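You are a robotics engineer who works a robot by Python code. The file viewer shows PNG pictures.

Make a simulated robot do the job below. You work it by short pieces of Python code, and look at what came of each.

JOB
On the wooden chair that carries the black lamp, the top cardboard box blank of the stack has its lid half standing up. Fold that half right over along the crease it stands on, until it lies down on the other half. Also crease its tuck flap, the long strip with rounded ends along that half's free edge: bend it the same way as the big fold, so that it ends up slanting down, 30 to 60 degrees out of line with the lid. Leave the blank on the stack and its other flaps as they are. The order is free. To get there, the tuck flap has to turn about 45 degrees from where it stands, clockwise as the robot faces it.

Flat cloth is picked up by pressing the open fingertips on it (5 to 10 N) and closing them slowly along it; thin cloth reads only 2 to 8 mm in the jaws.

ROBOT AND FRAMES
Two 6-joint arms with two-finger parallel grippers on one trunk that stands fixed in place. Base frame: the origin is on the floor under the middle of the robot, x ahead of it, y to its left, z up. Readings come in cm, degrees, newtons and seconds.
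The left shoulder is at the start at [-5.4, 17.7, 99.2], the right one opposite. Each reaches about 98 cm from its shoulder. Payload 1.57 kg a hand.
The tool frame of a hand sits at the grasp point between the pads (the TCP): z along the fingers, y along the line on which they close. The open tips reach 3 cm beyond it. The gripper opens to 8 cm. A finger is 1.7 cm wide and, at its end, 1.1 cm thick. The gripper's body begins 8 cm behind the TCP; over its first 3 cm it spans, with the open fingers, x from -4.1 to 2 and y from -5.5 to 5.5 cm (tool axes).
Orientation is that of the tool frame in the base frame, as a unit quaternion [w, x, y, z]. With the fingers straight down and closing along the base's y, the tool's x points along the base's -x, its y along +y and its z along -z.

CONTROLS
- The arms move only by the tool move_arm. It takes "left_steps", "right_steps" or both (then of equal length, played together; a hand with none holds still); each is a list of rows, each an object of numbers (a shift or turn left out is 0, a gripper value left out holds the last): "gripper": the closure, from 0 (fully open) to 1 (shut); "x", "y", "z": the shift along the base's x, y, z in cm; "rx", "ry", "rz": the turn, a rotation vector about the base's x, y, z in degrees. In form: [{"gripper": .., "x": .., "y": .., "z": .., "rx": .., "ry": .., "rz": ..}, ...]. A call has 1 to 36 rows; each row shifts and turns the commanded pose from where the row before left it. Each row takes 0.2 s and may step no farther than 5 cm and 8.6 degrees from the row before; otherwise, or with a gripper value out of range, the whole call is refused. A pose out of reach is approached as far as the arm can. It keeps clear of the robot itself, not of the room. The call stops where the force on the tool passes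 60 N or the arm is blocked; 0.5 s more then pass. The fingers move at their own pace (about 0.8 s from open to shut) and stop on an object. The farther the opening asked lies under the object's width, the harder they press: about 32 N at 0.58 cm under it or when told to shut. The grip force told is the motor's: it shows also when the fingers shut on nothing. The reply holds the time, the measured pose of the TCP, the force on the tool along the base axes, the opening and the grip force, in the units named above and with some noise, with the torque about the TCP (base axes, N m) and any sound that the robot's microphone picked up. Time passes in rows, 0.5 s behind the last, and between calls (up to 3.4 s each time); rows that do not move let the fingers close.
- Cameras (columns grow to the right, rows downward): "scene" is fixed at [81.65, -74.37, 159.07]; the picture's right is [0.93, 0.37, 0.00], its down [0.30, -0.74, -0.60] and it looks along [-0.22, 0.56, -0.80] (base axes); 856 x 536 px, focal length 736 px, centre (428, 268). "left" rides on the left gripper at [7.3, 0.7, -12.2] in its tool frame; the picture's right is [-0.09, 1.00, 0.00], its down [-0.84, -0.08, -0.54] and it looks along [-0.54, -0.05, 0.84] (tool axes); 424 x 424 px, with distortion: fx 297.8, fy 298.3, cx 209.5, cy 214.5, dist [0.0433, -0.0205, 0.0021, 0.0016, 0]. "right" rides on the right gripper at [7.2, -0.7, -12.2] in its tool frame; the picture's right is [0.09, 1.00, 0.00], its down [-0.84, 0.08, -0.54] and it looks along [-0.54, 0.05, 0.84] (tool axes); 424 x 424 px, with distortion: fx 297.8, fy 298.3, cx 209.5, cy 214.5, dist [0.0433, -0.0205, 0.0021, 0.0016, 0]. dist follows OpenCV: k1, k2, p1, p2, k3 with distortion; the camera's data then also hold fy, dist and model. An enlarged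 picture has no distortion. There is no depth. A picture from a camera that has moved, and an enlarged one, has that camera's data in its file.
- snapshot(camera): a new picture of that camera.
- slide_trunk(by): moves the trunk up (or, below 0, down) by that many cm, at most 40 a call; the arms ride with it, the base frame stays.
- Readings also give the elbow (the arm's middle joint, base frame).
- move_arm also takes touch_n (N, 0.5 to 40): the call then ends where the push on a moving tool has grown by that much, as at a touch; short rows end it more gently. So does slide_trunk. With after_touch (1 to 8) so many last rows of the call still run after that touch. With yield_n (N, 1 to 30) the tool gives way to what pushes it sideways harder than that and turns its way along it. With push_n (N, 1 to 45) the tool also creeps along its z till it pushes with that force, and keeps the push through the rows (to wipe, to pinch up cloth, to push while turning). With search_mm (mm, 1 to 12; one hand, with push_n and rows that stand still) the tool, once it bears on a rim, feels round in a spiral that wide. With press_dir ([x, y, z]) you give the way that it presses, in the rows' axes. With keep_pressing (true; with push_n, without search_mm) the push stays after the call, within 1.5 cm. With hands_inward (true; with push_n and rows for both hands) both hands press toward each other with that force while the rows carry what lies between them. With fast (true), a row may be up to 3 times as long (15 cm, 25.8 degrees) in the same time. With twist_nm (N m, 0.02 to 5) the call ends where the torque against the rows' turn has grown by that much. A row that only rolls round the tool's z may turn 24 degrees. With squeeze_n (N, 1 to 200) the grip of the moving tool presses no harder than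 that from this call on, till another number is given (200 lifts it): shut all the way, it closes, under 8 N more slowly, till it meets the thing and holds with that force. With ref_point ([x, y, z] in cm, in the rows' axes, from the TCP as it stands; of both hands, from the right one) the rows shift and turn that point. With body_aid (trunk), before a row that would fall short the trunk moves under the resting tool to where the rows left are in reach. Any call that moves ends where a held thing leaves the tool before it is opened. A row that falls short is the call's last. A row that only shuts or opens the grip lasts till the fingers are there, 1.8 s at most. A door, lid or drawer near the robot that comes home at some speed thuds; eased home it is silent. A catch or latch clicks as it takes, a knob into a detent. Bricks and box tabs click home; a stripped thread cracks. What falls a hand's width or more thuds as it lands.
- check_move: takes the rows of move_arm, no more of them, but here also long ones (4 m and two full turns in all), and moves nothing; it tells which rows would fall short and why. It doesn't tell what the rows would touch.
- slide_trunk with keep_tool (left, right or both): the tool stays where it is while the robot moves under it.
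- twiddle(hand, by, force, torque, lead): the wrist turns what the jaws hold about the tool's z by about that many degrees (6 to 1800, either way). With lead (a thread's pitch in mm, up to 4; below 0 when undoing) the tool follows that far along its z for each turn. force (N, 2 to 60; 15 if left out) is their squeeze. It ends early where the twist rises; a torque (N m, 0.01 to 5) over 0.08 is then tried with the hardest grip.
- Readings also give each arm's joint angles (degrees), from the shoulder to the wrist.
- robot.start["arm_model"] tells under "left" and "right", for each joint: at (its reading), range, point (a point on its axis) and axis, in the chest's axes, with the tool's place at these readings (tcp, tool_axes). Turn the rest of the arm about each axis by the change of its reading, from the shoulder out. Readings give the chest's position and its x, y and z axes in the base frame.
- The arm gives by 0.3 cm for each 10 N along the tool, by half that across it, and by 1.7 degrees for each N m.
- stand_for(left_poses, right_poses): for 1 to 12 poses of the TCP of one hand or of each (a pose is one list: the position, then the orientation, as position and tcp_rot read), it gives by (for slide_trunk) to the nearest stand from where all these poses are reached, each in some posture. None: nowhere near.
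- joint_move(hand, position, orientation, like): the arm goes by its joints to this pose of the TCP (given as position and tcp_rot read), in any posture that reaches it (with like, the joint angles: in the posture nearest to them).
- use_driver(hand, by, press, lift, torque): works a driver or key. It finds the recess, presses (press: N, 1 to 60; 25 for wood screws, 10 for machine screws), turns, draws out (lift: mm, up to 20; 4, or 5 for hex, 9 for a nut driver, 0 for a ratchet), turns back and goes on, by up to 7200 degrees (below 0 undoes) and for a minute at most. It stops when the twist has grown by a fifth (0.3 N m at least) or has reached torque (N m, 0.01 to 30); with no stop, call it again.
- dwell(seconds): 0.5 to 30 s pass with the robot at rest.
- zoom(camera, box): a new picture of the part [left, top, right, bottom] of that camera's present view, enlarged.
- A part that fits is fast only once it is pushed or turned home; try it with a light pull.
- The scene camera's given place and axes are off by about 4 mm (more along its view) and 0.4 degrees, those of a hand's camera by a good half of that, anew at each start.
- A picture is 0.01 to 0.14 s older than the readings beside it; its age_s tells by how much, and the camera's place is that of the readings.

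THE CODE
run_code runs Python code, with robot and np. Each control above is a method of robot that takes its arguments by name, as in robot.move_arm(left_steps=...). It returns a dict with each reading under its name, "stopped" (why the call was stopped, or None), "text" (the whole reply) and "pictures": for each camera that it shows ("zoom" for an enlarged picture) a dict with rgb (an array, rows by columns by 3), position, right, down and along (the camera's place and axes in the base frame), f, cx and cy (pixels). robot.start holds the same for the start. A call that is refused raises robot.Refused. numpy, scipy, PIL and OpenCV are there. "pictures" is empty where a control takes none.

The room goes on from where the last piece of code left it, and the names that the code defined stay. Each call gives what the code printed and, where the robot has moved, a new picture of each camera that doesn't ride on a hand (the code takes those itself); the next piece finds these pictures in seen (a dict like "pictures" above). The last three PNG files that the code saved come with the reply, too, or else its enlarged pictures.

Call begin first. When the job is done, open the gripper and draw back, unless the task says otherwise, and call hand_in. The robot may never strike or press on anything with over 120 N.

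Request:
begin()

```text
The code runs in /workdir/runs/start0.
time: 0.0
left_position: [44.27, 1.19, 84.79]
left_tcp_rot: [-0.001, -0.001, 1.0, -0.001]
left_contact_force: [0.1, 0.7, -0.5]
left_wrist_torque: [0.02, -0.02, -0.06]
left_width: 8.0
left_grip_force: 0.1
left_joint angles: [-18.9, 24.2, 0.0, 122.2, -2.6, 82.3, 19.0]
left_elbow: [12.48, 13.54, 128.11]
right_position: [48.23, -33.88, 82.61]
right_tcp_rot: [0.0, 0.0, 1.0, 0.001]
right_contact_force: [1.1, 0.0, -0.4]
right_wrist_torque: [-0.02, 0.01, 0.0]
right_width: 7.99
right_grip_force: 0.0
right_joint angles: [17.2, 31.2, 0.0, 121.3, 2.4, 82.2, -17.4]
right_elbow: [15.68, -22.72, 125.86]
trunk travel left (down, up): [-27.5, 5.3]
chest position: [-8.42, 0.08, 99.73]
chest axes: [[0.9899, -0.0002, -0.1418], [0.0002, 1.0, 0.0], [0.1418, 0.0, 0.9899]]
at 0 s; pictures: scene
```

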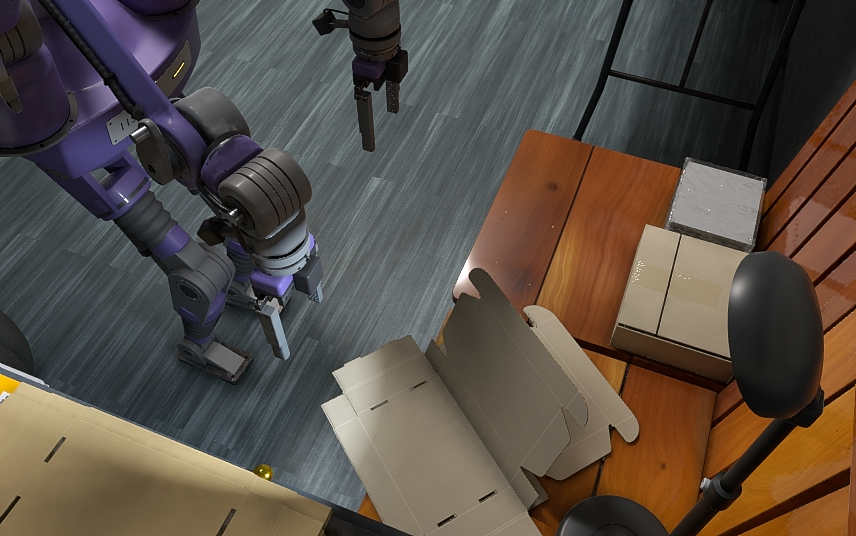

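```python
from PIL import Image
import json
z=robot.zoom(camera="scene", box=[300,240,680,536])
print(z["pictures"].keys())
Image.fromarray(z["pictures"]["zoom"]["rgb"]).save("z1.png")
for c in ["left","right"]:
    s=robot.snapshot(camera=c)
    Image.fromarray(s["pictures"][c]["rgb"]).save(c+".png")
    print({k:v for k,v in s["pictures"][c].items() if k!="rgb"})
print({k:v for k,v in z["pictures"]["zoom"].items() if k!="rgb"})
print(robot.start["arm_model"])
print(robot.start.keys())
```

```text
dict_keys(['zoom'])
{'position': array([37.13,  1.82, 96.86]), 'right': array([0.0917, 0.9958, 0.    ]), 'down': array([ 0.8365, -0.0771,  0.5426]), 'along': array([ 0.5404, -0.0498, -0.84  ]), 'f': 297.8, 'cx': 209.5, 'cy': 214.5, 'fy': 298.3, 'dist': array([ 0.0433, -0.0205,  0.0021,  0.0016,  0.    ]), 'model': 'radial', 'age_s': 0.025}
{'position': array([ 40.95, -34.52,  94.71]), 'right': array([-9.120e-02,  9.958e-01,  5.000e-04]), 'down': array([0.8364, 0.0763, 0.5428]), 'along': array([ 0.5404,  0.0499, -0.8399]), 'f': 297.8, 'cx': 209.5, 'cy': 214.5, 'fy': 298.3, 'dist': array([ 0.0433, -0.0205,  0.0021,  0.0016,  0.    ]), 'model': 'radial', 'age_s': 0.023}
{'position': array([ 81.65, -74.37, 159.07]), 'right': array([0.9289, 0.3704, 0.    ]), 'down': array([ 0.2967, -0.7439, -0.5988]), 'along': array([-0.2218,  0.5562, -0.8009]), 'f': 1333.3, 'cx': 315.7, 'cy': 50.7, 'age_s': 0.109}
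{'left': {'at': [-18.87, 24.16, 0.0, 122.21, -2.65, 82.29, 19.04], 'range': [[-129.0, 129.0], [-52.0, 84.0], [0.0, 0.0], [28.0, 167.0], [-164.0, 164.0], [-115.0, 115.0], [-172.0, 172.0]], 'point': [[3.0, 17.66, -16.19], [3.0, 17.66, 0.0], [6.99, 16.29, 9.39], [16.29, 13.11, 31.31], [41.65, 4.44, 14.43], [51.12, 1.21, 14.43], [52.04, 1.21, 7.99]], 'axis': [[0.0, 0.0, 1.0], [0.0, 0.0, 0.0], [0.0, 0.0, 0.0], [0.0, 0.0, 0.0], [-0.9463, 0.3235, 0.0], [0.3231, 0.9452, 0.0462], [-0.1418, 0.0001, 0.9899]], 'slides': [False, False, False, False, False, False, False], 'tcp': [54.24, 1.21, -7.35], 'tool_axes': [[-0.9899, 0.0002, -0.1418], [0.0002, 1.0, 0.0], [0.1418, -0.0001, -0.9899]]}, 'right': {'at': [17.23, 31.21, 0.0, 121.29, 2.43, 82.21, -17.38], 'range': [[-129.0, 129.0], [-52.0, 84.0], [0.0, 0.0], [28.0, 167.0], [-164.0, 164.0], [-115.0, 115.0], [-172.0, 172.0]], 'point': [[3.0, -17.66, -16.19], [3.0, -17.66, 0.0], [8.1, -19.24, 8.81], [19.99, -22.92, 29.35], [45.85, -30.94, 12.9], [55.4, -33.9, 12.9], [56.32, -33.9, 6.46]], 'axis': [[0.0, 0.0, -1.0], [0.0, 0.0, 0.0], [0.0, 0.0, 0.0], [0.0, 0.0, 0.0], [0.9551, -0.2962, 0.0], [0.2959, 0.9543, 0.0424], [0.1419, 0.0, -0.9899]], 'slides': [False, False, False, False, False, False, False], 'tcp': [58.52, -33.9, -8.88], 'tool_axes': [[-0.9899, 0.0002, -0.1419], [0.0002, 1.0, 0.0001], [0.1419, 0.0, -0.9899]]}}
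dict_keys(['stopped', 'text', 'time', 'left_position', 'left_tcp_rot', 'left_contact_force', 'left_wrist_torque', 'left_width', 'left_grip_force', 'left_joint angles', 'left_elbow', 'right_position', 'right_tcp_rot', 'right_contact_force', 'right_wrist_torque', 'right_width', 'right_grip_force', 'right_joint angles', 'right_elbow', 'trunk travel left (down, up)', 'chest position', 'chest axes', 'pictures', 'arm_model'])
at 0 s; pictures: z1.png, left.png, right.png
```

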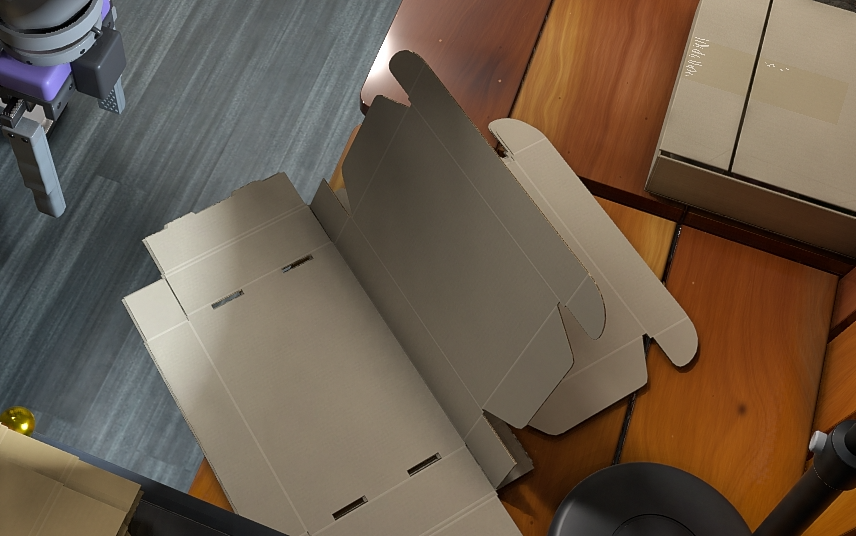

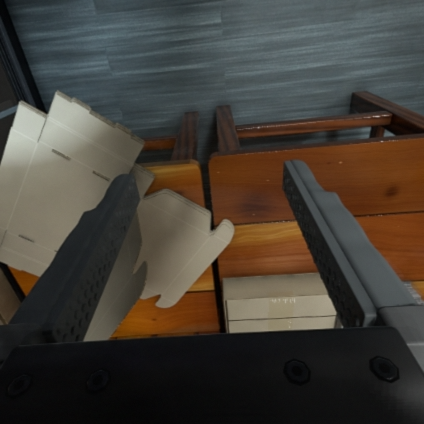

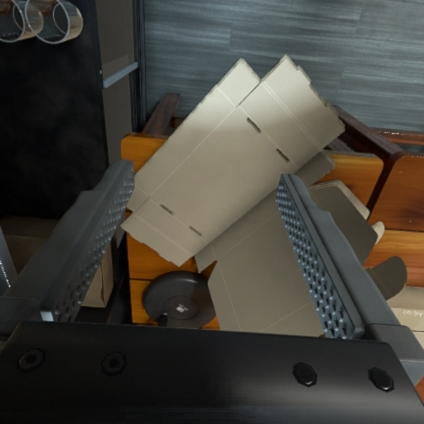

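```python
import cv2
from scipy.spatial.transform import Rotation as R
def ray(cam,u,v):
    if 'dist' in cam and cam.get('dist') is not None and np.any(cam['dist']):
        K=np.array([[cam['f'],0,cam['cx']],[0,cam.get('fy',cam['f']),cam['cy']],[0,0,1]])
        p=cv2.undistortPoints(np.array([[[u,v]]],float),K,np.array(cam['dist']))[0,0]
    else:
        p=[(u-cam['cx'])/cam['f'],(v-cam['cy'])/cam.get('fy',cam['f'])]
    d=p[0]*np.array(cam['right'])+p[1]*np.array(cam['down'])+np.array(cam['along'])
    return np.array(cam['position'],float),d/np.linalg.norm(d)
def proj(cam,P):
    P=np.atleast_2d(P)-cam['position']
    q=np.stack([P@cam['right'],P@cam['down'],P@cam['along']],1)
    K=np.array([[cam['f'],0,cam['cx']],[0,cam.get('fy',cam['f']),cam['cy']],[0,0,1]])
    d=np.array(cam['dist']) if 'dist' in cam and cam.get('dist') is not None else np.zeros(5)
    return cv2.projectPoints(q,np.zeros(3),np.zeros(3),K,d)[0][:,0]
def tri(*obs):
    A=np.zeros((3,3));b=np.zeros(3);rs=[]
    for cam,u,v in obs:
        o,d=ray(cam,u,v);M=np.eye(3)-np.outer(d,d);A+=M;b+=M@o;rs.append((o,M))
    P=np.linalg.solve(A,b)
    return P,[round(float(np.linalg.norm(M@(P-o))),2) for o,M in rs]
def onz(cam,u,v,z):
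    o,d=ray(cam,u,v);return o+d*(z-o[2])/d[2]
def zoom(c,box,name):
    p=robot.zoom(camera=c,box=box)["pictures"]["zoom"]
    Image.fromarray(p["rgb"]).save(name+".png");print(name,p['rgb'].shape);return p
def snap(c,name,scale=2):
    p=robot.snapshot(camera=c)["pictures"][c]
    im=Image.fromarray(p["rgb"]);im=im.resize((im.width*scale,im.height*scale),Image.LANCZOS);im.save(name+".png");return p
np.set_printoptions(precision=2,suppress=True)
Z1=z["pictures"]["zoom"]
ZR=zoom("right",[110,40,420,350],"zr")
ZL=zoom("left",[0,80,260,340],"zl")
S0=snap("scene","s0")
```

```text
zr (424, 424, 3)
zl (424, 424, 3)
at 0 s; pictures: zr.png, zl.png, s0.png
```

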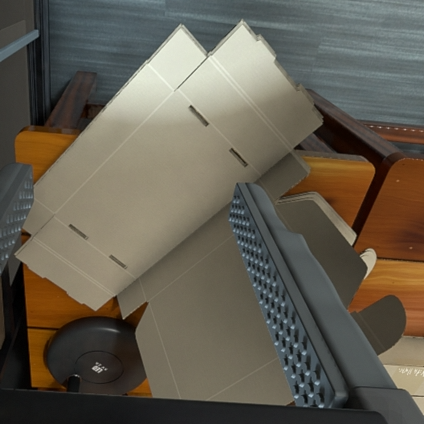

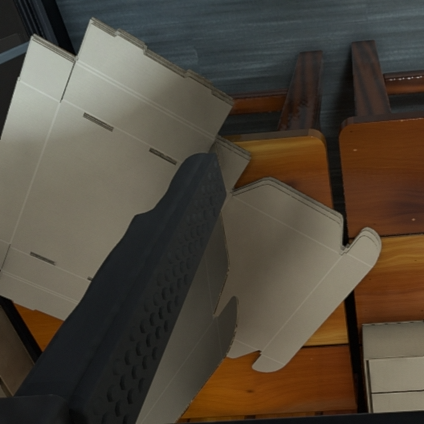

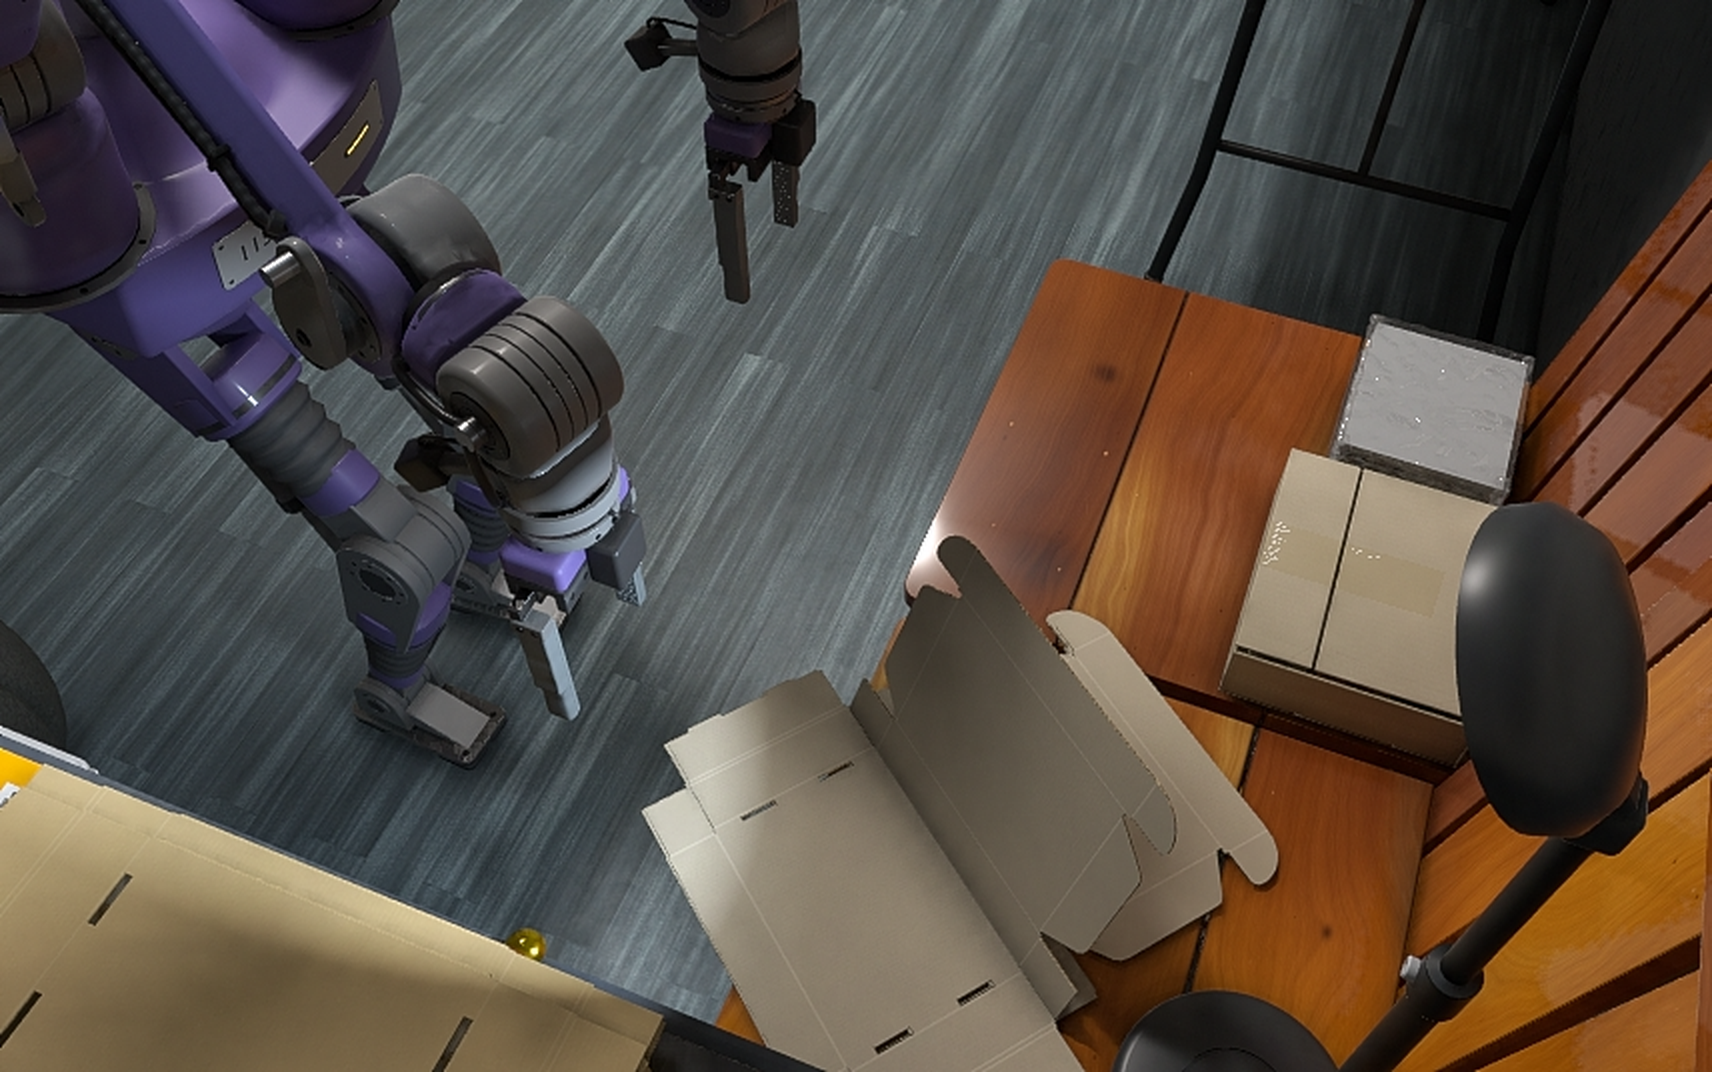

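```python
pts={
'A':[(Z1,143,239),(ZR,243,20),(ZL,92,17)],
'B':[(Z1,122,299),(ZR,181,25),(ZL,33,35)],
'C':[(Z1,285,173),(ZR,323,120),(ZL,234,100)],
's1':[(Z1,228,299),(ZR,199,115),(ZL,98,121)],
's2':[(Z1,297,264),(ZR,239,157),(ZL,163,156)],
's3':[(Z1,350,508),(ZR,79,231),(ZL,42,258)],
's4':[(Z1,424,464),(ZR,118,262)],
'lidcrease_far':[(Z1,484,411),(ZR,148,302)],
'ear':[(Z1,400,52),(ZR,397,297)],
'flatear_near':[(Z1,497,120),(ZL,368,229)],
'flatear_far':[(Z1,682,366),(ZL,262,372)],
'flatnotch_far':[(Z1,646,335),(ZL,259,352)],
'lidnotch_far':[(Z1,560,303),(ZL,217,316)],
'lampbtn':[(Z1,655,540),(ZR,98,368)],
}
for k,o in pts.items(): print(k,*tri(*o))
```

```text
A [ 43.92 -23.13  46.59] [0.39, 0.2, 0.31]
B [ 44.96 -29.48  46.68] [0.44, 0.19, 0.35]
C [ 53.43 -11.23  46.31] [0.23, 0.19, 0.22]
s1 [ 54.01 -26.05  47.08] [0.3, 0.15, 0.34]
s2 [ 58.6  -20.33  47.12] [0.36, 0.15, 0.4]
s3 [ 71.16 -39.68  47.04] [0.24, 0.1, 0.33]
s4 [ 75.5  -34.12  47.43] [0.0, 0.0]
lidcrease_far [ 78.92 -29.54  51.6 ] [0.04, 0.04]
ear [63.1  -8.58 66.86] [0.66, 0.66]
flatear_near [70.86  2.07 47.04] [0.02, 0.02]
flatear_far [ 94.57 -16.11  46.87] [0.96, 0.96]
flatnotch_far [ 90.44 -15.23  47.33] [0.28, 0.28]
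lidnotch_far [ 81.47 -17.74  50.27] [1.06, 1.06]
lampbtn [ 94.42 -35.24  51.04] [0.81, 0.81]
at 0 s; pictures: none, as the robot has not moved
```

```python
ST={}
def upd(r):
    for k,v in r.items():
        if k not in('pictures',): ST[k]=v
    return r
upd(robot.start)
def q2R(q): return R.from_quat([q[1],q[2],q[3],q[0]])
def R2q(r):
    q=r.as_quat();return [float(q[3]),float(q[0]),float(q[1]),float(q[2])]
def pose(h): return np.array(ST[h+'_position'],float),q2R(ST[h+'_tcp_rot'])
def rows_between(p0,r0,p1,r1,ds=3.0,da=6.0,n=None,g=None):
    dp=np.array(p1)-p0;rv=(r1*r0.inv()).as_rotvec(degrees=True)
    if n is None: n=int(max(1,np.ceil(np.linalg.norm(dp)/ds),np.ceil(np.linalg.norm(rv)/da)))
    row=dict(x=dp[0]/n,y=dp[1]/n,z=dp[2]/n,rx=rv[0]/n,ry=rv[1]/n,rz=rv[2]/n)
    row={k:float(v) for k,v in row.items()}
    if g is not None: row['gripper']=g
    return [dict(row) for _ in range(n)]
def show(r=None,hs=('left','right')):
    if r is not None and r.get('stopped'): print('STOPPED',r['stopped'])
    for h in hs:
        p,rr=pose(h);m=rr.as_matrix()
        print(h,'p',p,'z',m[:,2],'y',m[:,1],'F',ST[h+'_contact_force'],'T',ST[h+'_wrist_torque'],'w',ST[h+'_width'],'gf',ST[h+'_grip_force'],'\n   j',ST[h+'_joint angles'],'elb',ST[h+'_elbow'])
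def goto(h,p1,r1=None,ds=3.0,da=6.0,g=None,quiet=False,**kw):
    p0,r0=pose(h)
    if r1 is None:r1=r0
    rows=rows_between(p0,r0,p1,r1,ds,da,g=g)
    for i in range(0,len(rows),36):
        r=upd(robot.move_arm(**{h+'_steps':rows[i:i+36]},**kw))
        if r['stopped']:break
    if not quiet: show(r,(h,))
    return r
def chk(h,p1,r1=None):
    p0,r0=pose(h)
    if r1 is None:r1=r0
    r=robot.check_move(**{h+'_steps':rows_between(p0,r0,p1,r1,4.5,8)})
    print(r['text'])
def frame(zd,yd):
    zd=np.array(zd,float);zd/=np.linalg.norm(zd);yd=np.array(yd,float);yd-=zd*(yd@zd);yd/=np.linalg.norm(yd)
    return R.from_matrix(np.stack([np.cross(yd,zd),yd,zd],1))
for nm,uv in dict(chaircorner=(18,130),chairfront2=(372,160),chairside=(28,385)).items(): print(nm,onz(ZR,*uv,45.5))
pl,rl=pose('left');pr,rr=pose('right')
rl1=R.from_euler('z',-25,degrees=True)*R.from_euler('y',-45,degrees=True)*rl
chk('left',[48,1,86],rl1)
rr1=R.from_euler('y',-45,degrees=True)*rr
chk('right',[50,-33,86],rr1)
ZR0,ZL0=ZR,ZL
```

```text
chaircorner [ 58.27 -47.48  45.5 ]
chairfront2 [58.09 -3.16 45.5 ]
chairside [106.35 -48.78  45.5 ]
every row is in reach
every row is in reach
at 0 s; pictures: scene
```

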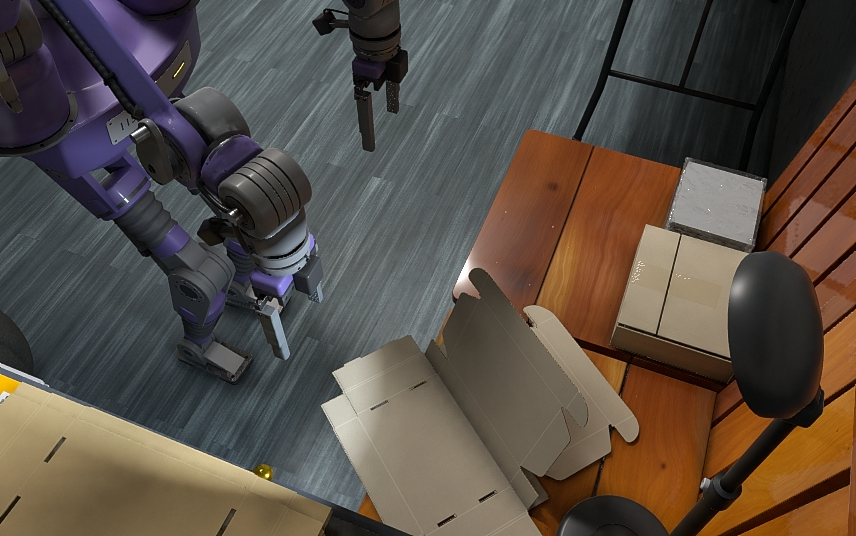

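```python
rl1=R.from_euler('z',-25,degrees=True)*R.from_euler('y',-35,degrees=True)*rl
rr1=R.from_euler('y',-35,degrees=True)*rr
goto('left',[48,3,86],rl1);goto('right',[50,-33,86],rr1)
L1=snap('left','l1');R1=snap('right','r1')
```

```text
left p [47.97  3.17 85.91] z [ 0.52 -0.24 -0.82] y [0.42 0.91 0.  ] F [-0.5, 0.5, 0.5] T [0.0, -0.01, 0.01] w 8.0 gf 0.2 
   j [-12.8, 16.1, 0.0, 135.0, 7.2, 48.0, -16.1] elb [8.51, 15.47, 130.65]
right p [ 50.11 -32.95  86.03] z [ 0.57  0.   -0.82] y [0. 1. 0.] F [0.1, 1.0, -0.4] T [0.01, -0.01, 0.02] w 7.99 gf 0.0 
   j [20.2, 19.2, 0.0, 132.7, 18.0, 50.3, -26.7] elb [9.48, -21.83, 129.85]
at 4 s; pictures: scene, l1.png, r1.png
```

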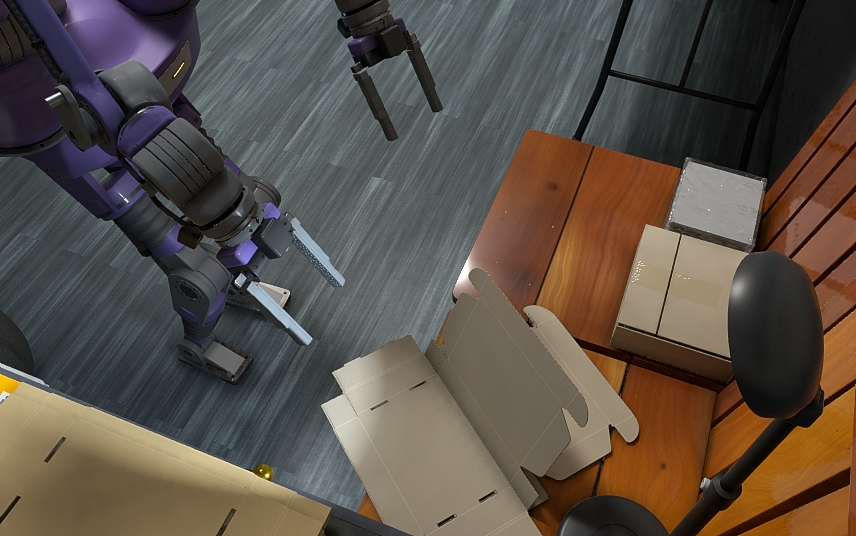

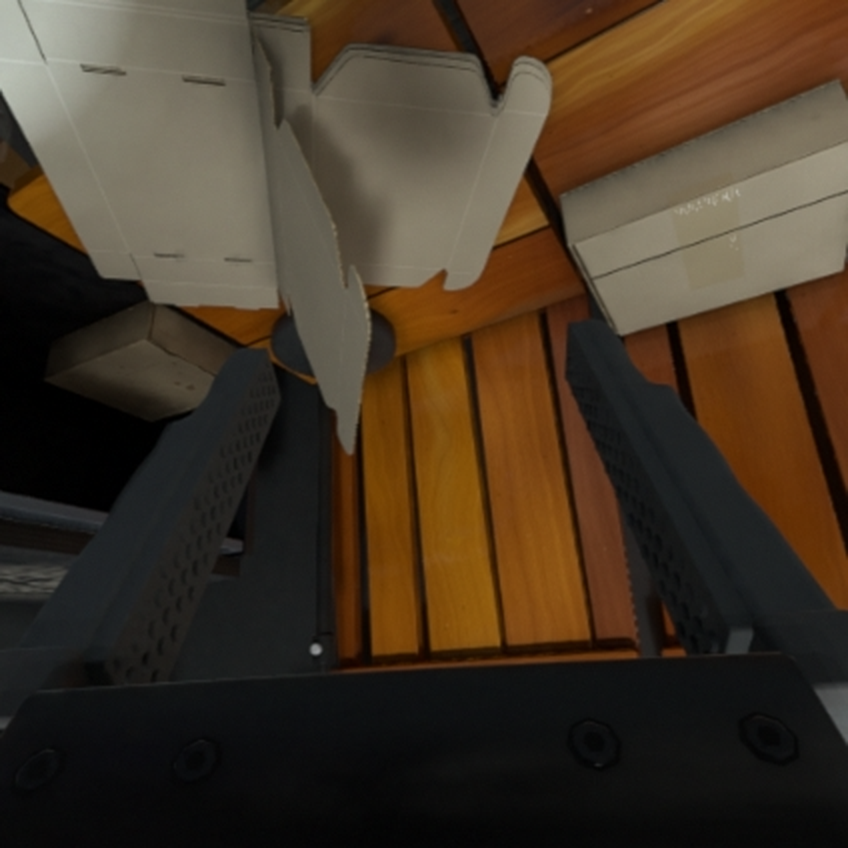

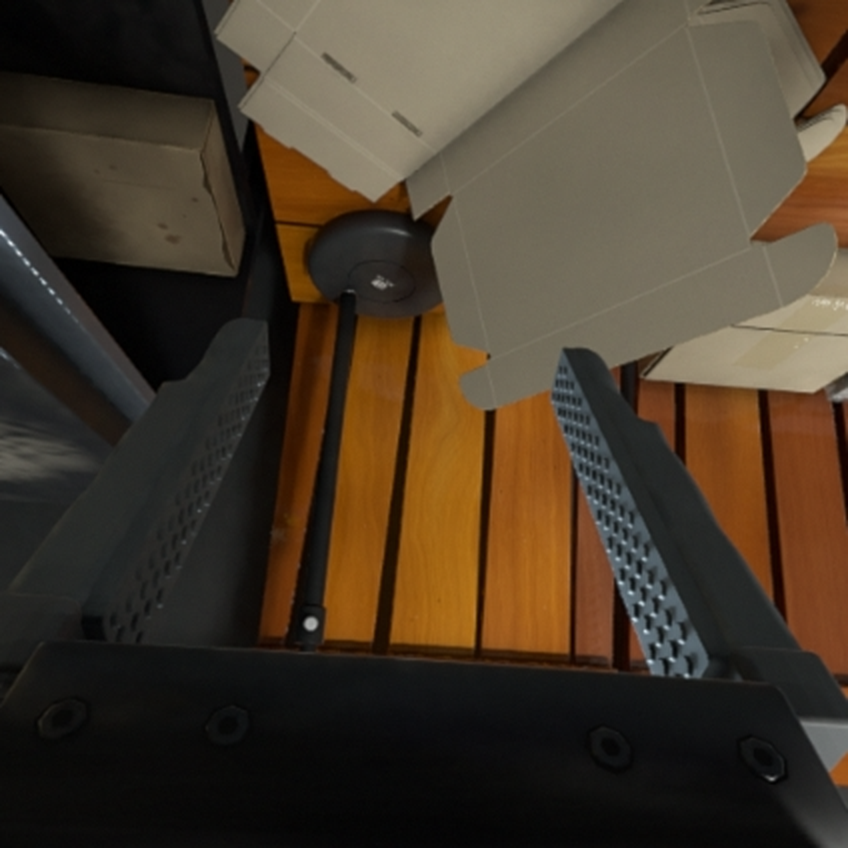

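```python
def h(u,v,s=2): return ((u+.5)/s-.5,(v+.5)/s-.5)
pts={
'tuck_near':[(Z1,410,107),(R1,*h(751,241))],
'tuck_far':[(Z1,560,304),(R1,*h(490,358))],
'mid_near':[(Z1,349,217),(R1,*h(687,26))],
'mid_far':[(Z1,484,411),(R1,*h(452,196))],
'main_far':[(Z1,466,443),(R1,*h(441,152))],
's3':[(Z1,350,508),(R1,*h(339,67)),(L1,*h(169,255))],
's4':[(Z1,424,464),(R1,*h(407,124)),(L1,*h(238,260))],
's1':[(Z1,228,299),(ZR,199,115),(L1,*h(104,70))],
's2':[(Z1,297,264),(ZR,239,157),(L1,*h(204,80))],
'knob':[(S0,705,484),(R1,*h(311,624)),(L1,*h(316,650))],
}
for k,o in pts.items(): print(k,*tri(*o))
Z2=zoom('scene',[420,255,620,490],'z2')
ZR1=zoom('right',[200,0,424,224],'zr1')
ZL1=zoom('left',[60,0,300,240],'zl1')
```

```text
tuck_near [ 65.48 -12.36  65.98] [0.06, 0.06]
tuck_far [ 82.12 -25.44  66.16] [0.09, 0.09]
mid_near [ 61.93 -16.67  52.2 ] [0.01, 0.01]
mid_far [ 78.9  -29.64  51.65] [0.11, 0.11]
main_far [ 78.24 -30.97  47.18] [0.01, 0.01]
s3 [ 71.18 -39.78  46.9 ] [0.25, 0.26, 0.35]
s4 [ 75.73 -34.01  47.04] [0.25, 0.27, 0.36]
s1 [ 54.01 -26.04  47.  ] [0.32, 0.15, 0.32]
s2 [ 58.57 -20.3   46.97] [0.35, 0.18, 0.31]
knob [ 97.45 -39.58  87.84] [0.14, 0.23, 0.26]
z2 (536, 856, 3)
zr1 (424, 424, 3)
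zl1 (424, 424, 3)
at 4 s; pictures: z2.png, zr1.png, zl1.png
```

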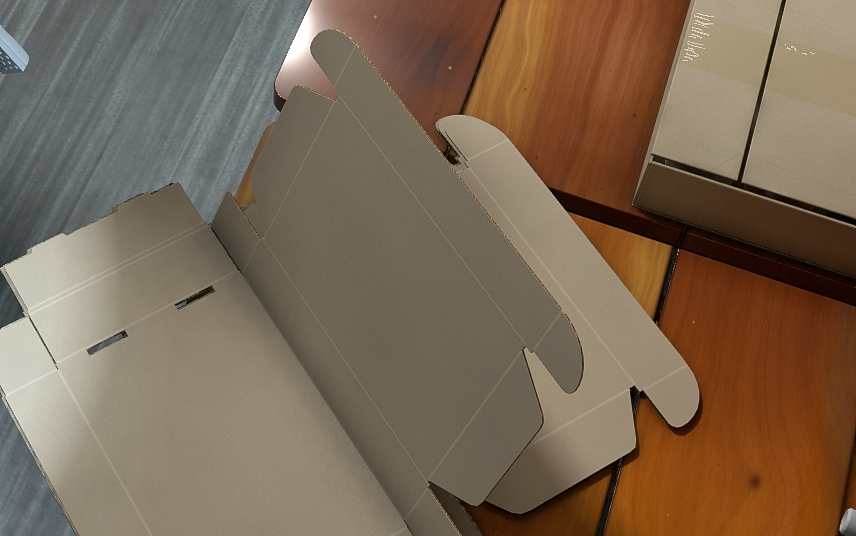

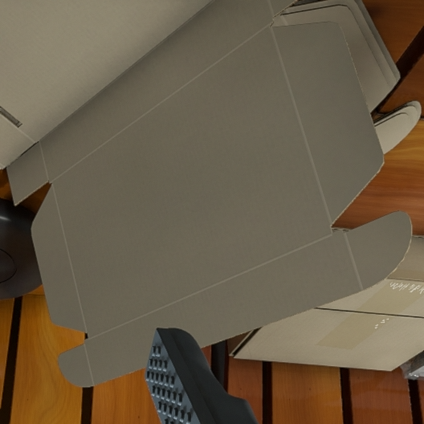

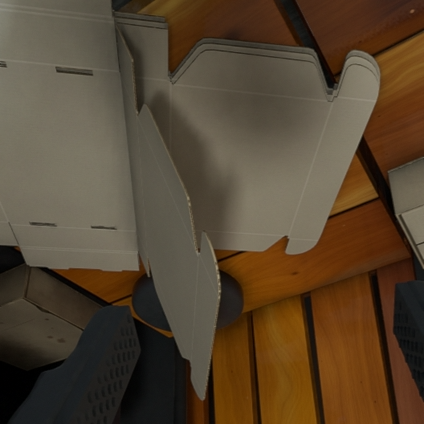

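```python
a=np.radians(-38.55);U=np.array([np.cos(a),np.sin(a),0]);V=np.array([-np.sin(a),np.cos(a),0]);W=np.array([0,0,1.])
O=np.array([69.59,-24.08,47.0])
def B(P): P=np.array(P)-O;return np.array([P@U,P@V,P@W])
def Wd(u,v,w): return O+u*U+v*V+w*W
def rad(th): return np.cos(np.radians(th))*V+np.sin(np.radians(th))*W
def nor(th): return rad(th+90)
def onplane(cam,u,v,P0,n):
    o,d=ray(cam,u,v);return o+d*((P0-o)@n)/(d@n)
th0=70.7
def lidc(cam,u,v,th=th0):
    P=onplane(cam,u,v,O,nor(th))-O;return np.array([P@U,P@rad(th)])
for nm,uv in dict(tn=(332,228),tf=(86,338),earcrease_n0=(347,229),earcrease_n1=(363,291),eartip=(411,220),earcf1=(93,386),earf=(58,360),sidef1=(384,163),sidef2=(340,23),midn=(272,26),midf=(51,182)).items(): print('ZR1',nm,lidc(ZR1,*uv))
for nm,uv in dict(tn=(337,100),tf=(527,348),earcn1=(357,46),eartip=(318,33),earcf1=(566,314),earf=(572,393),sidef1=(296,86),midn=(262,237),midf=(430,482)).items(): print('Z2',nm,lidc(Z2,*uv))
def line2(c1,a1,b1,c2,a2,b2):
    o1,d1=ray(c1,*a1);_,e1=ray(c1,*b1);n1=np.cross(d1,e1)
    return [onplane(c2,*p,o1,n1) for p in(a2,b2)]
print('table edge',line2(R1,h(0,195),h(150,390),S0,(0,365),(400,531)))
print('gold knob ray',[onz(S0,263,471,z) for z in (60,70,80,90)])
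for nm,uv in dict(B=(181,25),A=(243,20),C=(323,120),farA=(15,253),farC=(96,310),fw=(35,186)).items(): print(nm,B(onz(ZR0,*uv,47)))
print('lamp head',[onz(S0,775,335,z) for z in (100,105,110,115,120)])
```

```text
ZR1 tn [-10.43  20.06]
ZR1 tf [10.83 20.27]
ZR1 earcrease_n0 [-11.22  20.53]
ZR1 earcrease_n1 [-11.06  24.72]
ZR1 eartip [-14.52  21.59]
ZR1 earcf1 [11.23 24.7 ]
ZR1 earf [14.6  21.17]
ZR1 sidef1 [-14.13  17.56]
ZR1 sidef2 [-14.2    7.62]
ZR1 midn [-10.51   4.82]
ZR1 midf [10.86  4.58]
Z2 tn [-10.58  20.16]
Z2 tf [10.67 20.6 ]
Z2 earcn1 [-11.09  24.89]
Z2 eartip [-14.55  22.65]
Z2 earcf1 [11.42 25.1 ]
Z2 earf [14.59 21.41]
Z2 sidef1 [-14.31  17.61]
Z2 midn [-11.13   4.55]
Z2 midf [10.6  4.9]
table edge [array([ 11.51, -50.79,  73.68]), array([ 68.95, -51.15,  73.82])]
gold knob ray [array([ 45.94, -46.87,  60.  ]), array([ 49.55, -49.65,  70.  ]), array([ 53.15, -52.42,  80.  ]), array([ 56.76, -55.2 ,  90.  ])]
B [-15.71 -19.61   0.  ]
A [-20.42 -15.35   0.  ]
C [-20.41  -0.49   0.  ]
farA [ 19.99 -15.5    0.  ]
farC [20.28 -0.25  0.  ]
fw [  9.59 -19.63   0.  ]
lamp head [array([ 98.43, -28.58, 100.  ]), array([ 97.01, -32.46, 105.  ]), array([ 95.59, -36.33, 110.  ]), array([ 94.17, -40.21, 115.  ]), array([ 92.75, -44.08, 120.  ])]
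at 4 s; pictures: none, as the robot has not moved
```

```python
def lidpose(th,u=-8.5,r=17.0,tilt=0,off=0):
    # side pinch, fingers along +U (tilted toward the hinge by tilt), camera on hinge side
    zd=np.cos(np.radians(tilt))*U-np.sin(np.radians(tilt))*rad(th)
    yd=-nor(th)
    return O+u*U+r*rad(th)+off*nor(th),frame(zd,yd)
def P7(p,r): return [float(x) for x in p]+R2q(r)
for tilt in (0,20):
    p,r=lidpose(71,tilt=tilt);print(p,r.as_matrix().T)
    lp=[P7(*lidpose(t,tilt=tilt)) for t in (71,100,130,150)]+[P7(*lidpose(71,u=-20,tilt=tilt))]
    rp=[P7(Wd(3,-17,3),frame([0,0,-1],V)),P7(Wd(0,-17,20),frame([0,0,-1],V)),P7(Wd(0,-3,3),frame([0,0,-1],V)),P7(Wd(8,-3,3),frame([0.3,0,-1],V))]
    print(robot.stand_for(left_poses=lp)['text']);print(robot.stand_for(right_poses=rp)['text']);print(robot.stand_for(left_poses=lp,right_poses=rp)['text'])
```

```text
[ 66.39 -14.45  63.07] [[-0.2  -0.25 -0.95]
 [ 0.59  0.74 -0.33]
 [ 0.78 -0.62  0.  ]]
by: -20.0
by: None
by: None
[ 66.39 -14.45  63.07] [[-0.46 -0.03 -0.89]
 [ 0.59  0.74 -0.33]
 [ 0.67 -0.67 -0.32]]
by: -20.0
by: None
by: None
at 4 s; pictures: scene
```

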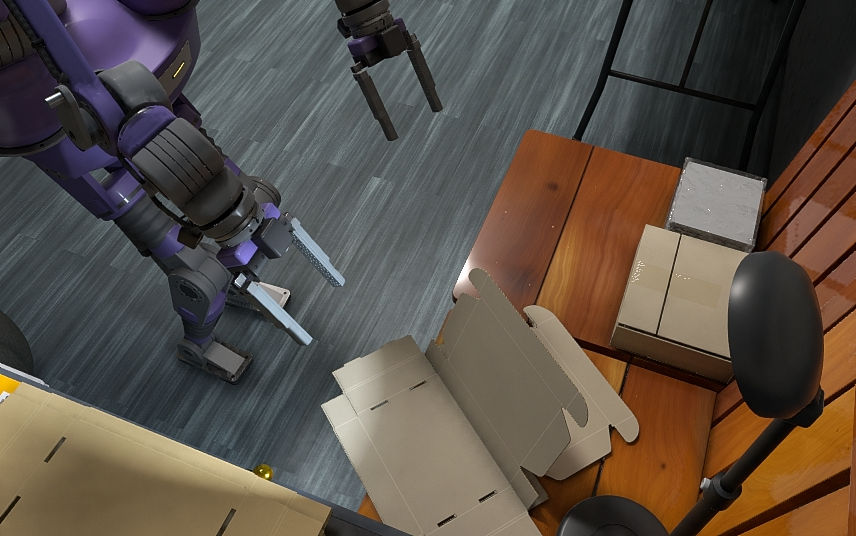

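```python
for (u,v,w) in [(3,-17,3),(0,-17,20),(-3,-17,3),(0,-10,3),(0,-3,3),(-6,-3,3),(8,-3,3)]:
    out=[]
    for t in (0,0.3,0.6,1.0):
        out.append(robot.stand_for(right_poses=[P7(Wd(u,v,w),frame([t,0,-1],V))])['text'])
    print((u,v,w),Wd(u,v,w),out)
```

```text
(3, -17, 3) [ 61.34 -39.24  50.  ] ['by: -20.0', 'by: -20.0', 'by: -20.0', 'by: -20.0']
(0, -17, 20) [ 59.   -37.38  67.  ] ['by: 0.0', 'by: 0.0', 'by: 0.0', 'by: 0.0']
(-3, -17, 3) [ 56.65 -35.51  50.  ] ['by: -20.0', 'by: -20.0', 'by: -10.0', 'by: -10.0']
(0, -10, 3) [ 63.36 -31.9   50.  ] ['by: -20.0', 'by: -20.0', 'by: -20.0', 'by: -20.0']
(0, -3, 3) [ 67.72 -26.43  50.  ] ['by: None', 'by: -20.0', 'by: -20.0', 'by: -20.0']
(-6, -3, 3) [ 63.03 -22.69  50.  ] ['by: -20.0', 'by: -20.0', 'by: -20.0', 'by: -10.0']
(8, -3, 3) [ 73.98 -31.41  50.  ] ['by: None', 'by: None', 'by: -20.0', 'by: -20.0']
at 4 s; pictures: scene
```

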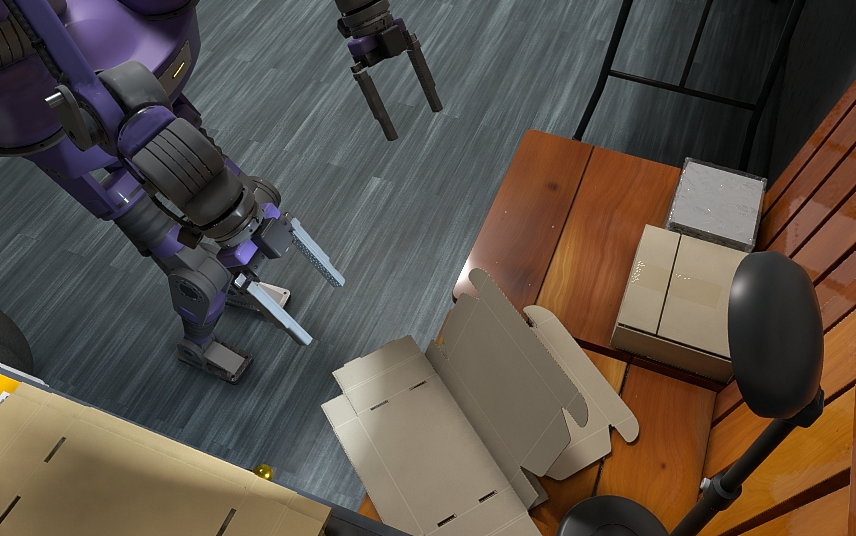

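```python
r=upd(robot.slide_trunk(by=-12));show(r);print(ST['chest position'],ST['chest axes'],ST['trunk travel left (down, up)'])
r=upd(robot.slide_trunk(by=-11,keep_tool='both'));show(r);print(ST['chest position'],ST['chest axes'],ST['trunk travel left (down, up)'])
L2=snap('left','l2');R2=snap('right','r2')
```

```text
left p [48.14  2.97 74.03] z [ 0.51 -0.24 -0.82] y [ 0.42  0.91 -0.  ] F [-0.7, -0.7, -0.4] T [-0.02, 0.01, 0.0] w 8.0 gf 0.1 
   j [-12.4, 14.9, 0.0, 129.1, 7.6, 45.4, -17.3] elb [7.32, 15.51, 118.35]
right p [ 50.03 -33.05  74.17] z [ 0.57  0.   -0.82] y [0. 1. 0.] F [0.2, 0.3, -0.1] T [0.01, -0.01, -0.01] w 7.99 gf 0.1 
   j [19.6, 18.2, 0.0, 127.3, 19.4, 47.4, -27.2] elb [8.79, -21.33, 117.52]
[-10.4, 0.09, 88.05] [[0.9806, 0.0, -0.1962], [0.0, 1.0, 0.0], [0.1962, 0.0, 0.9806]] [-15.5, 17.3]
left p [48.1   3.01 74.03] z [ 0.51 -0.24 -0.82] y [ 0.42  0.91 -0.  ] F [0.1, 0.5, 0.1] T [0.04, 0.03, 0.02] w 8.0 gf 0.1 
   j [-13.7, -2.6, 0.0, 105.0, 5.9, 42.8, -15.8] elb [0.17, 18.03, 109.68]
right p [ 50.   -33.04  74.22] z [ 0.57  0.   -0.82] y [0. 1. 0.] F [-0.2, 0.2, 0.1] T [0.02, 0.0, 0.0] w 7.99 gf 0.1 
   j [21.7, 1.7, 0.0, 104.5, 22.9, 46.0, -31.0] elb [2.78, -17.89, 108.79]
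[-9.31, 0.06, 76.49] [[0.9712, 0.0, -0.2382], [0.0, 1.0, 0.0], [0.2382, 0.0, 0.9712]] [-4.5, 28.3]
at 8 s; pictures: scene, l2.png, r2.png
```

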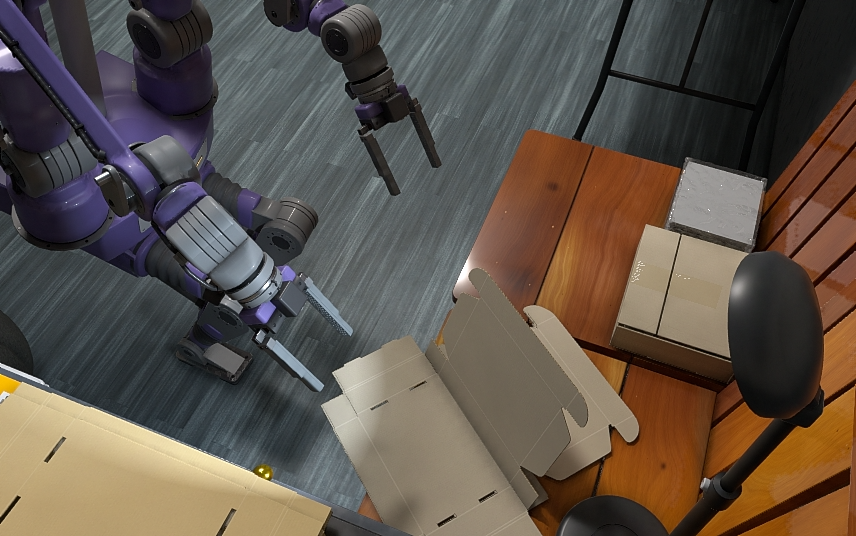

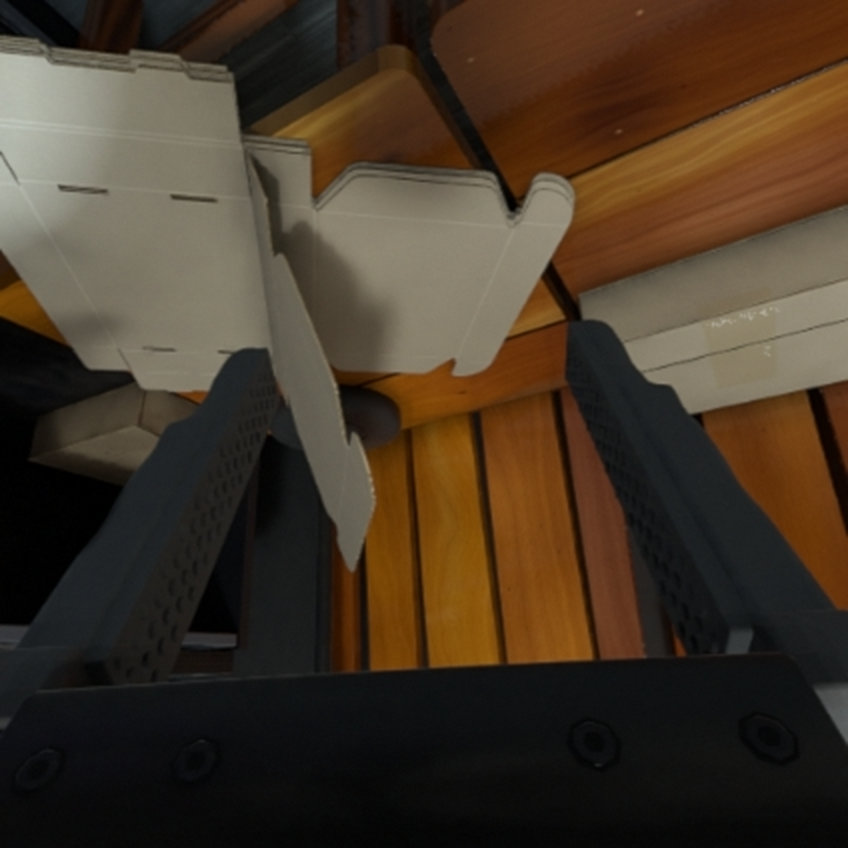

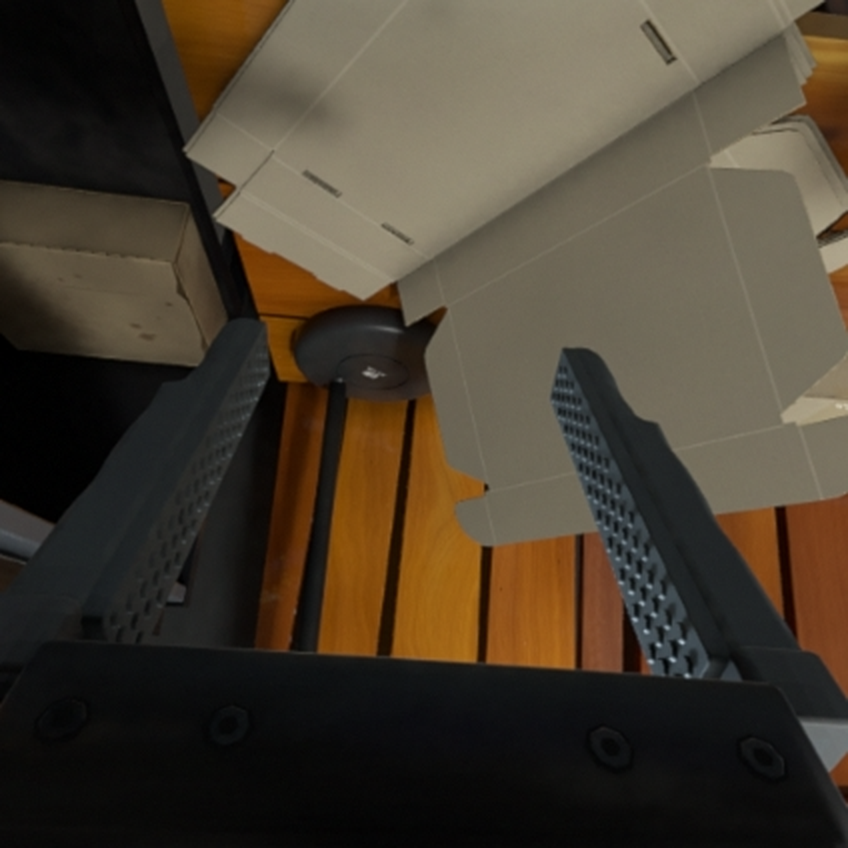

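```python
LP=dict(u=-9,r=16,tilt=15)
p,r_=lidpose(70.7,**LP)
pre=p-13*r_.as_matrix()[:,2]
print(pre,B(pre))
chk('left',pre,r_)
goto('left',pre,r_)
L3=snap('left','l3')
ZL3=zoom('left',[120,60,320,420],'zl3')
```

```text
[56.72 -5.64 65.28] [-21.56   6.4   18.28]
every row is in reach
left p [56.57 -5.55 65.25] z [ 0.7  -0.67 -0.24] y [ 0.59  0.74 -0.33] F [-0.5, 0.2, 0.1] T [-0.01, -0.02, 0.02] w 8.0 gf 0.0 
   j [-10.3, 29.8, 0.0, 138.2, 82.8, 31.8, -73.6] elb [16.89, 14.43, 100.44]
zl3 (424, 424, 3)
at 10 s; pictures: scene, l3.png, zl3.png
```

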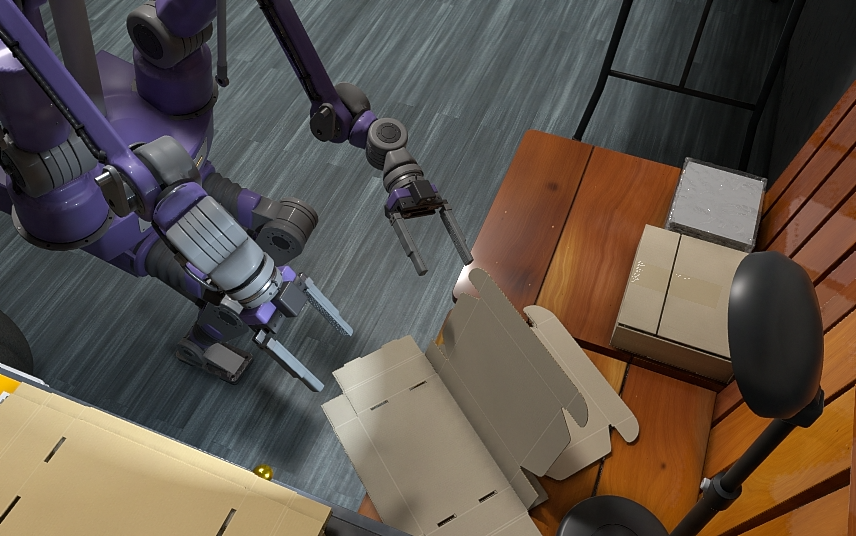

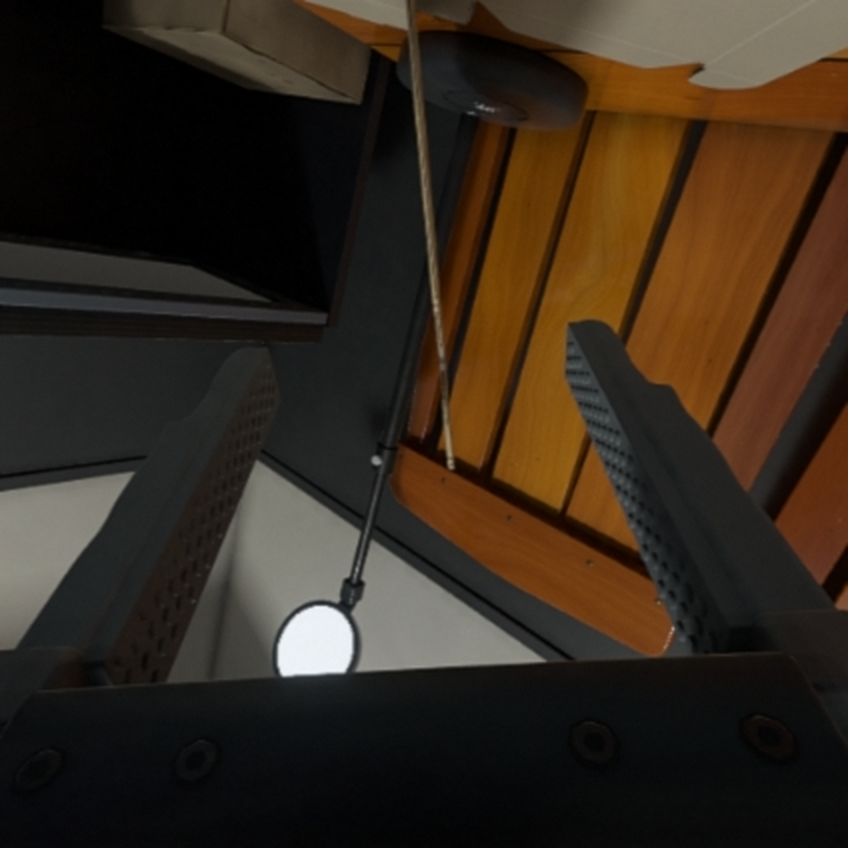

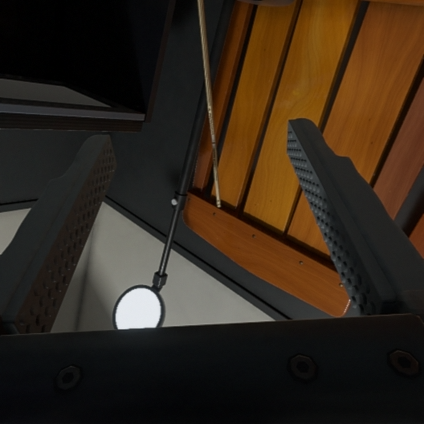

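```python
o,d1=ray(L3,*h(410,0));_,d2=ray(L3,*h(450,468));n=np.cross(d1,d2);n/=np.linalg.norm(n)
if n@nor(70)<0:n=-n
print('n in UVW',n@U,n@V,n@W,'theta',np.degrees(np.arctan2(-(n@V),n@W)),'cam',B(o))
for u_ in (-14,-9,0,10):
    for r__ in (0,10,16,22):
        print(u_,r__,round(float((O+u_*U+r__*rad(70.7)-o)@n),2),end=' | ')
    print()
# thickness
o,d1=ray(L3,*h(420,150));_,d2=ray(L3,*h(429,150));print(np.linalg.norm(d1-d2)*20)
for nm,uv in dict(mainfar=(431,261),mainnear=(695,92),midnear=(709,165),midfar=(447,307),tn=(783,424),tf=(487,487)).items():
    print(nm,lidc(R2,*h(*uv)),B(onz(R2,*h(*uv),47)))
print(B(tri((R2,*h(431,261)),(Z1,466,443))[0]),B(tri((R2,*h(695,92)),(Z1,332,243))[0]),B(tri((R2,*h(783,424)),(Z2,337,100))[0]),B(tri((R2,*h(487,487)),(Z2,527,348))[0]))
print('s2',*tri((R2,*h(658,42)),(L2,*h(194,199))),'s3',*tri((R2,*h(321,183)),(L2,*h(158,349))))
```

```text
n in UVW -0.004795860074534474 -0.9426115971274657 0.3338568206386592 theta 70.49672983421246 cam [-35.08   5.77  14.29]
-14 0 0.56 | -14 10 0.6 | -14 16 0.62 | -14 22 0.64 | 
-9 0 0.54 | -9 10 0.57 | -9 16 0.6 | -9 22 0.62 | 
0 0 0.5 | 0 10 0.53 | 0 16 0.55 | 0 22 0.57 | 
10 0 0.45 | 10 10 0.48 | 10 16 0.5 | 10 22 0.53 | 
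0.2721470451397896
mainfar [11.42  0.2 ] [11.59  0.22  0.  ]
mainnear [-10.92   0.3 ] [-10.84   0.34   0.  ]
midnear [-10.56   4.83] [-9.13  6.29  0.  ]
midfar [10.75  4.66] [15.4   6.04  0.  ]
tn [-10.37  20.35] [ 2.28 54.49  0.  ]
tf [10.63 19.97] [50.55 52.1   0.  ]
[11.15 -0.12  0.46] [-11.07  -0.46   0.91] [-10.43   6.55  19.29] [10.63  6.86 18.88]
s2 [ 58.97 -20.39  46.77] [0.13, 0.13] s3 [ 71.67 -40.03  46.62] [0.09, 0.09]
at 10 s; pictures: none, as the robot has not moved
```

```python
O=O+0.4*V-0.1*W
rh=frame([np.sin(np.radians(25)),0,-np.cos(np.radians(25))],[0,1,0])
tip=Wd(3,-14.3,0);zd=rh.as_matrix()[:,2]
p=tip-3*zd+np.array([0,0,2.5])
chk('right',p,rh)
goto('right',p,rh,g=1.0)
r=upd(robot.dwell(seconds=1));show(r,('right',))
R3=snap('right','r3')
```

```text
every row is in reach
right p [ 61.94 -36.67  52.18] z [ 0.43 -0.   -0.9 ] y [-0.  1. -0.] F [-0.4, -0.9, -0.3] T [0.01, 0.01, 0.01] w 0.0 gf 25.3 
   j [18.1, 42.5, 0.0, 118.0, 13.9, 53.2, -22.9] elb [21.04, -24.77, 94.92]
right p [ 61.92 -36.68  52.2 ] z [ 0.43 -0.   -0.9 ] y [-0.  1. -0.] F [0.0, -0.2, -0.4] T [0.02, -0.02, -0.02] w 0.0 gf 24.9 
   j [18.1, 42.4, 0.0, 118.0, 13.9, 53.1, -22.9] elb [21.04, -24.77, 94.92]
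at 13 s; pictures: scene, r3.png
```

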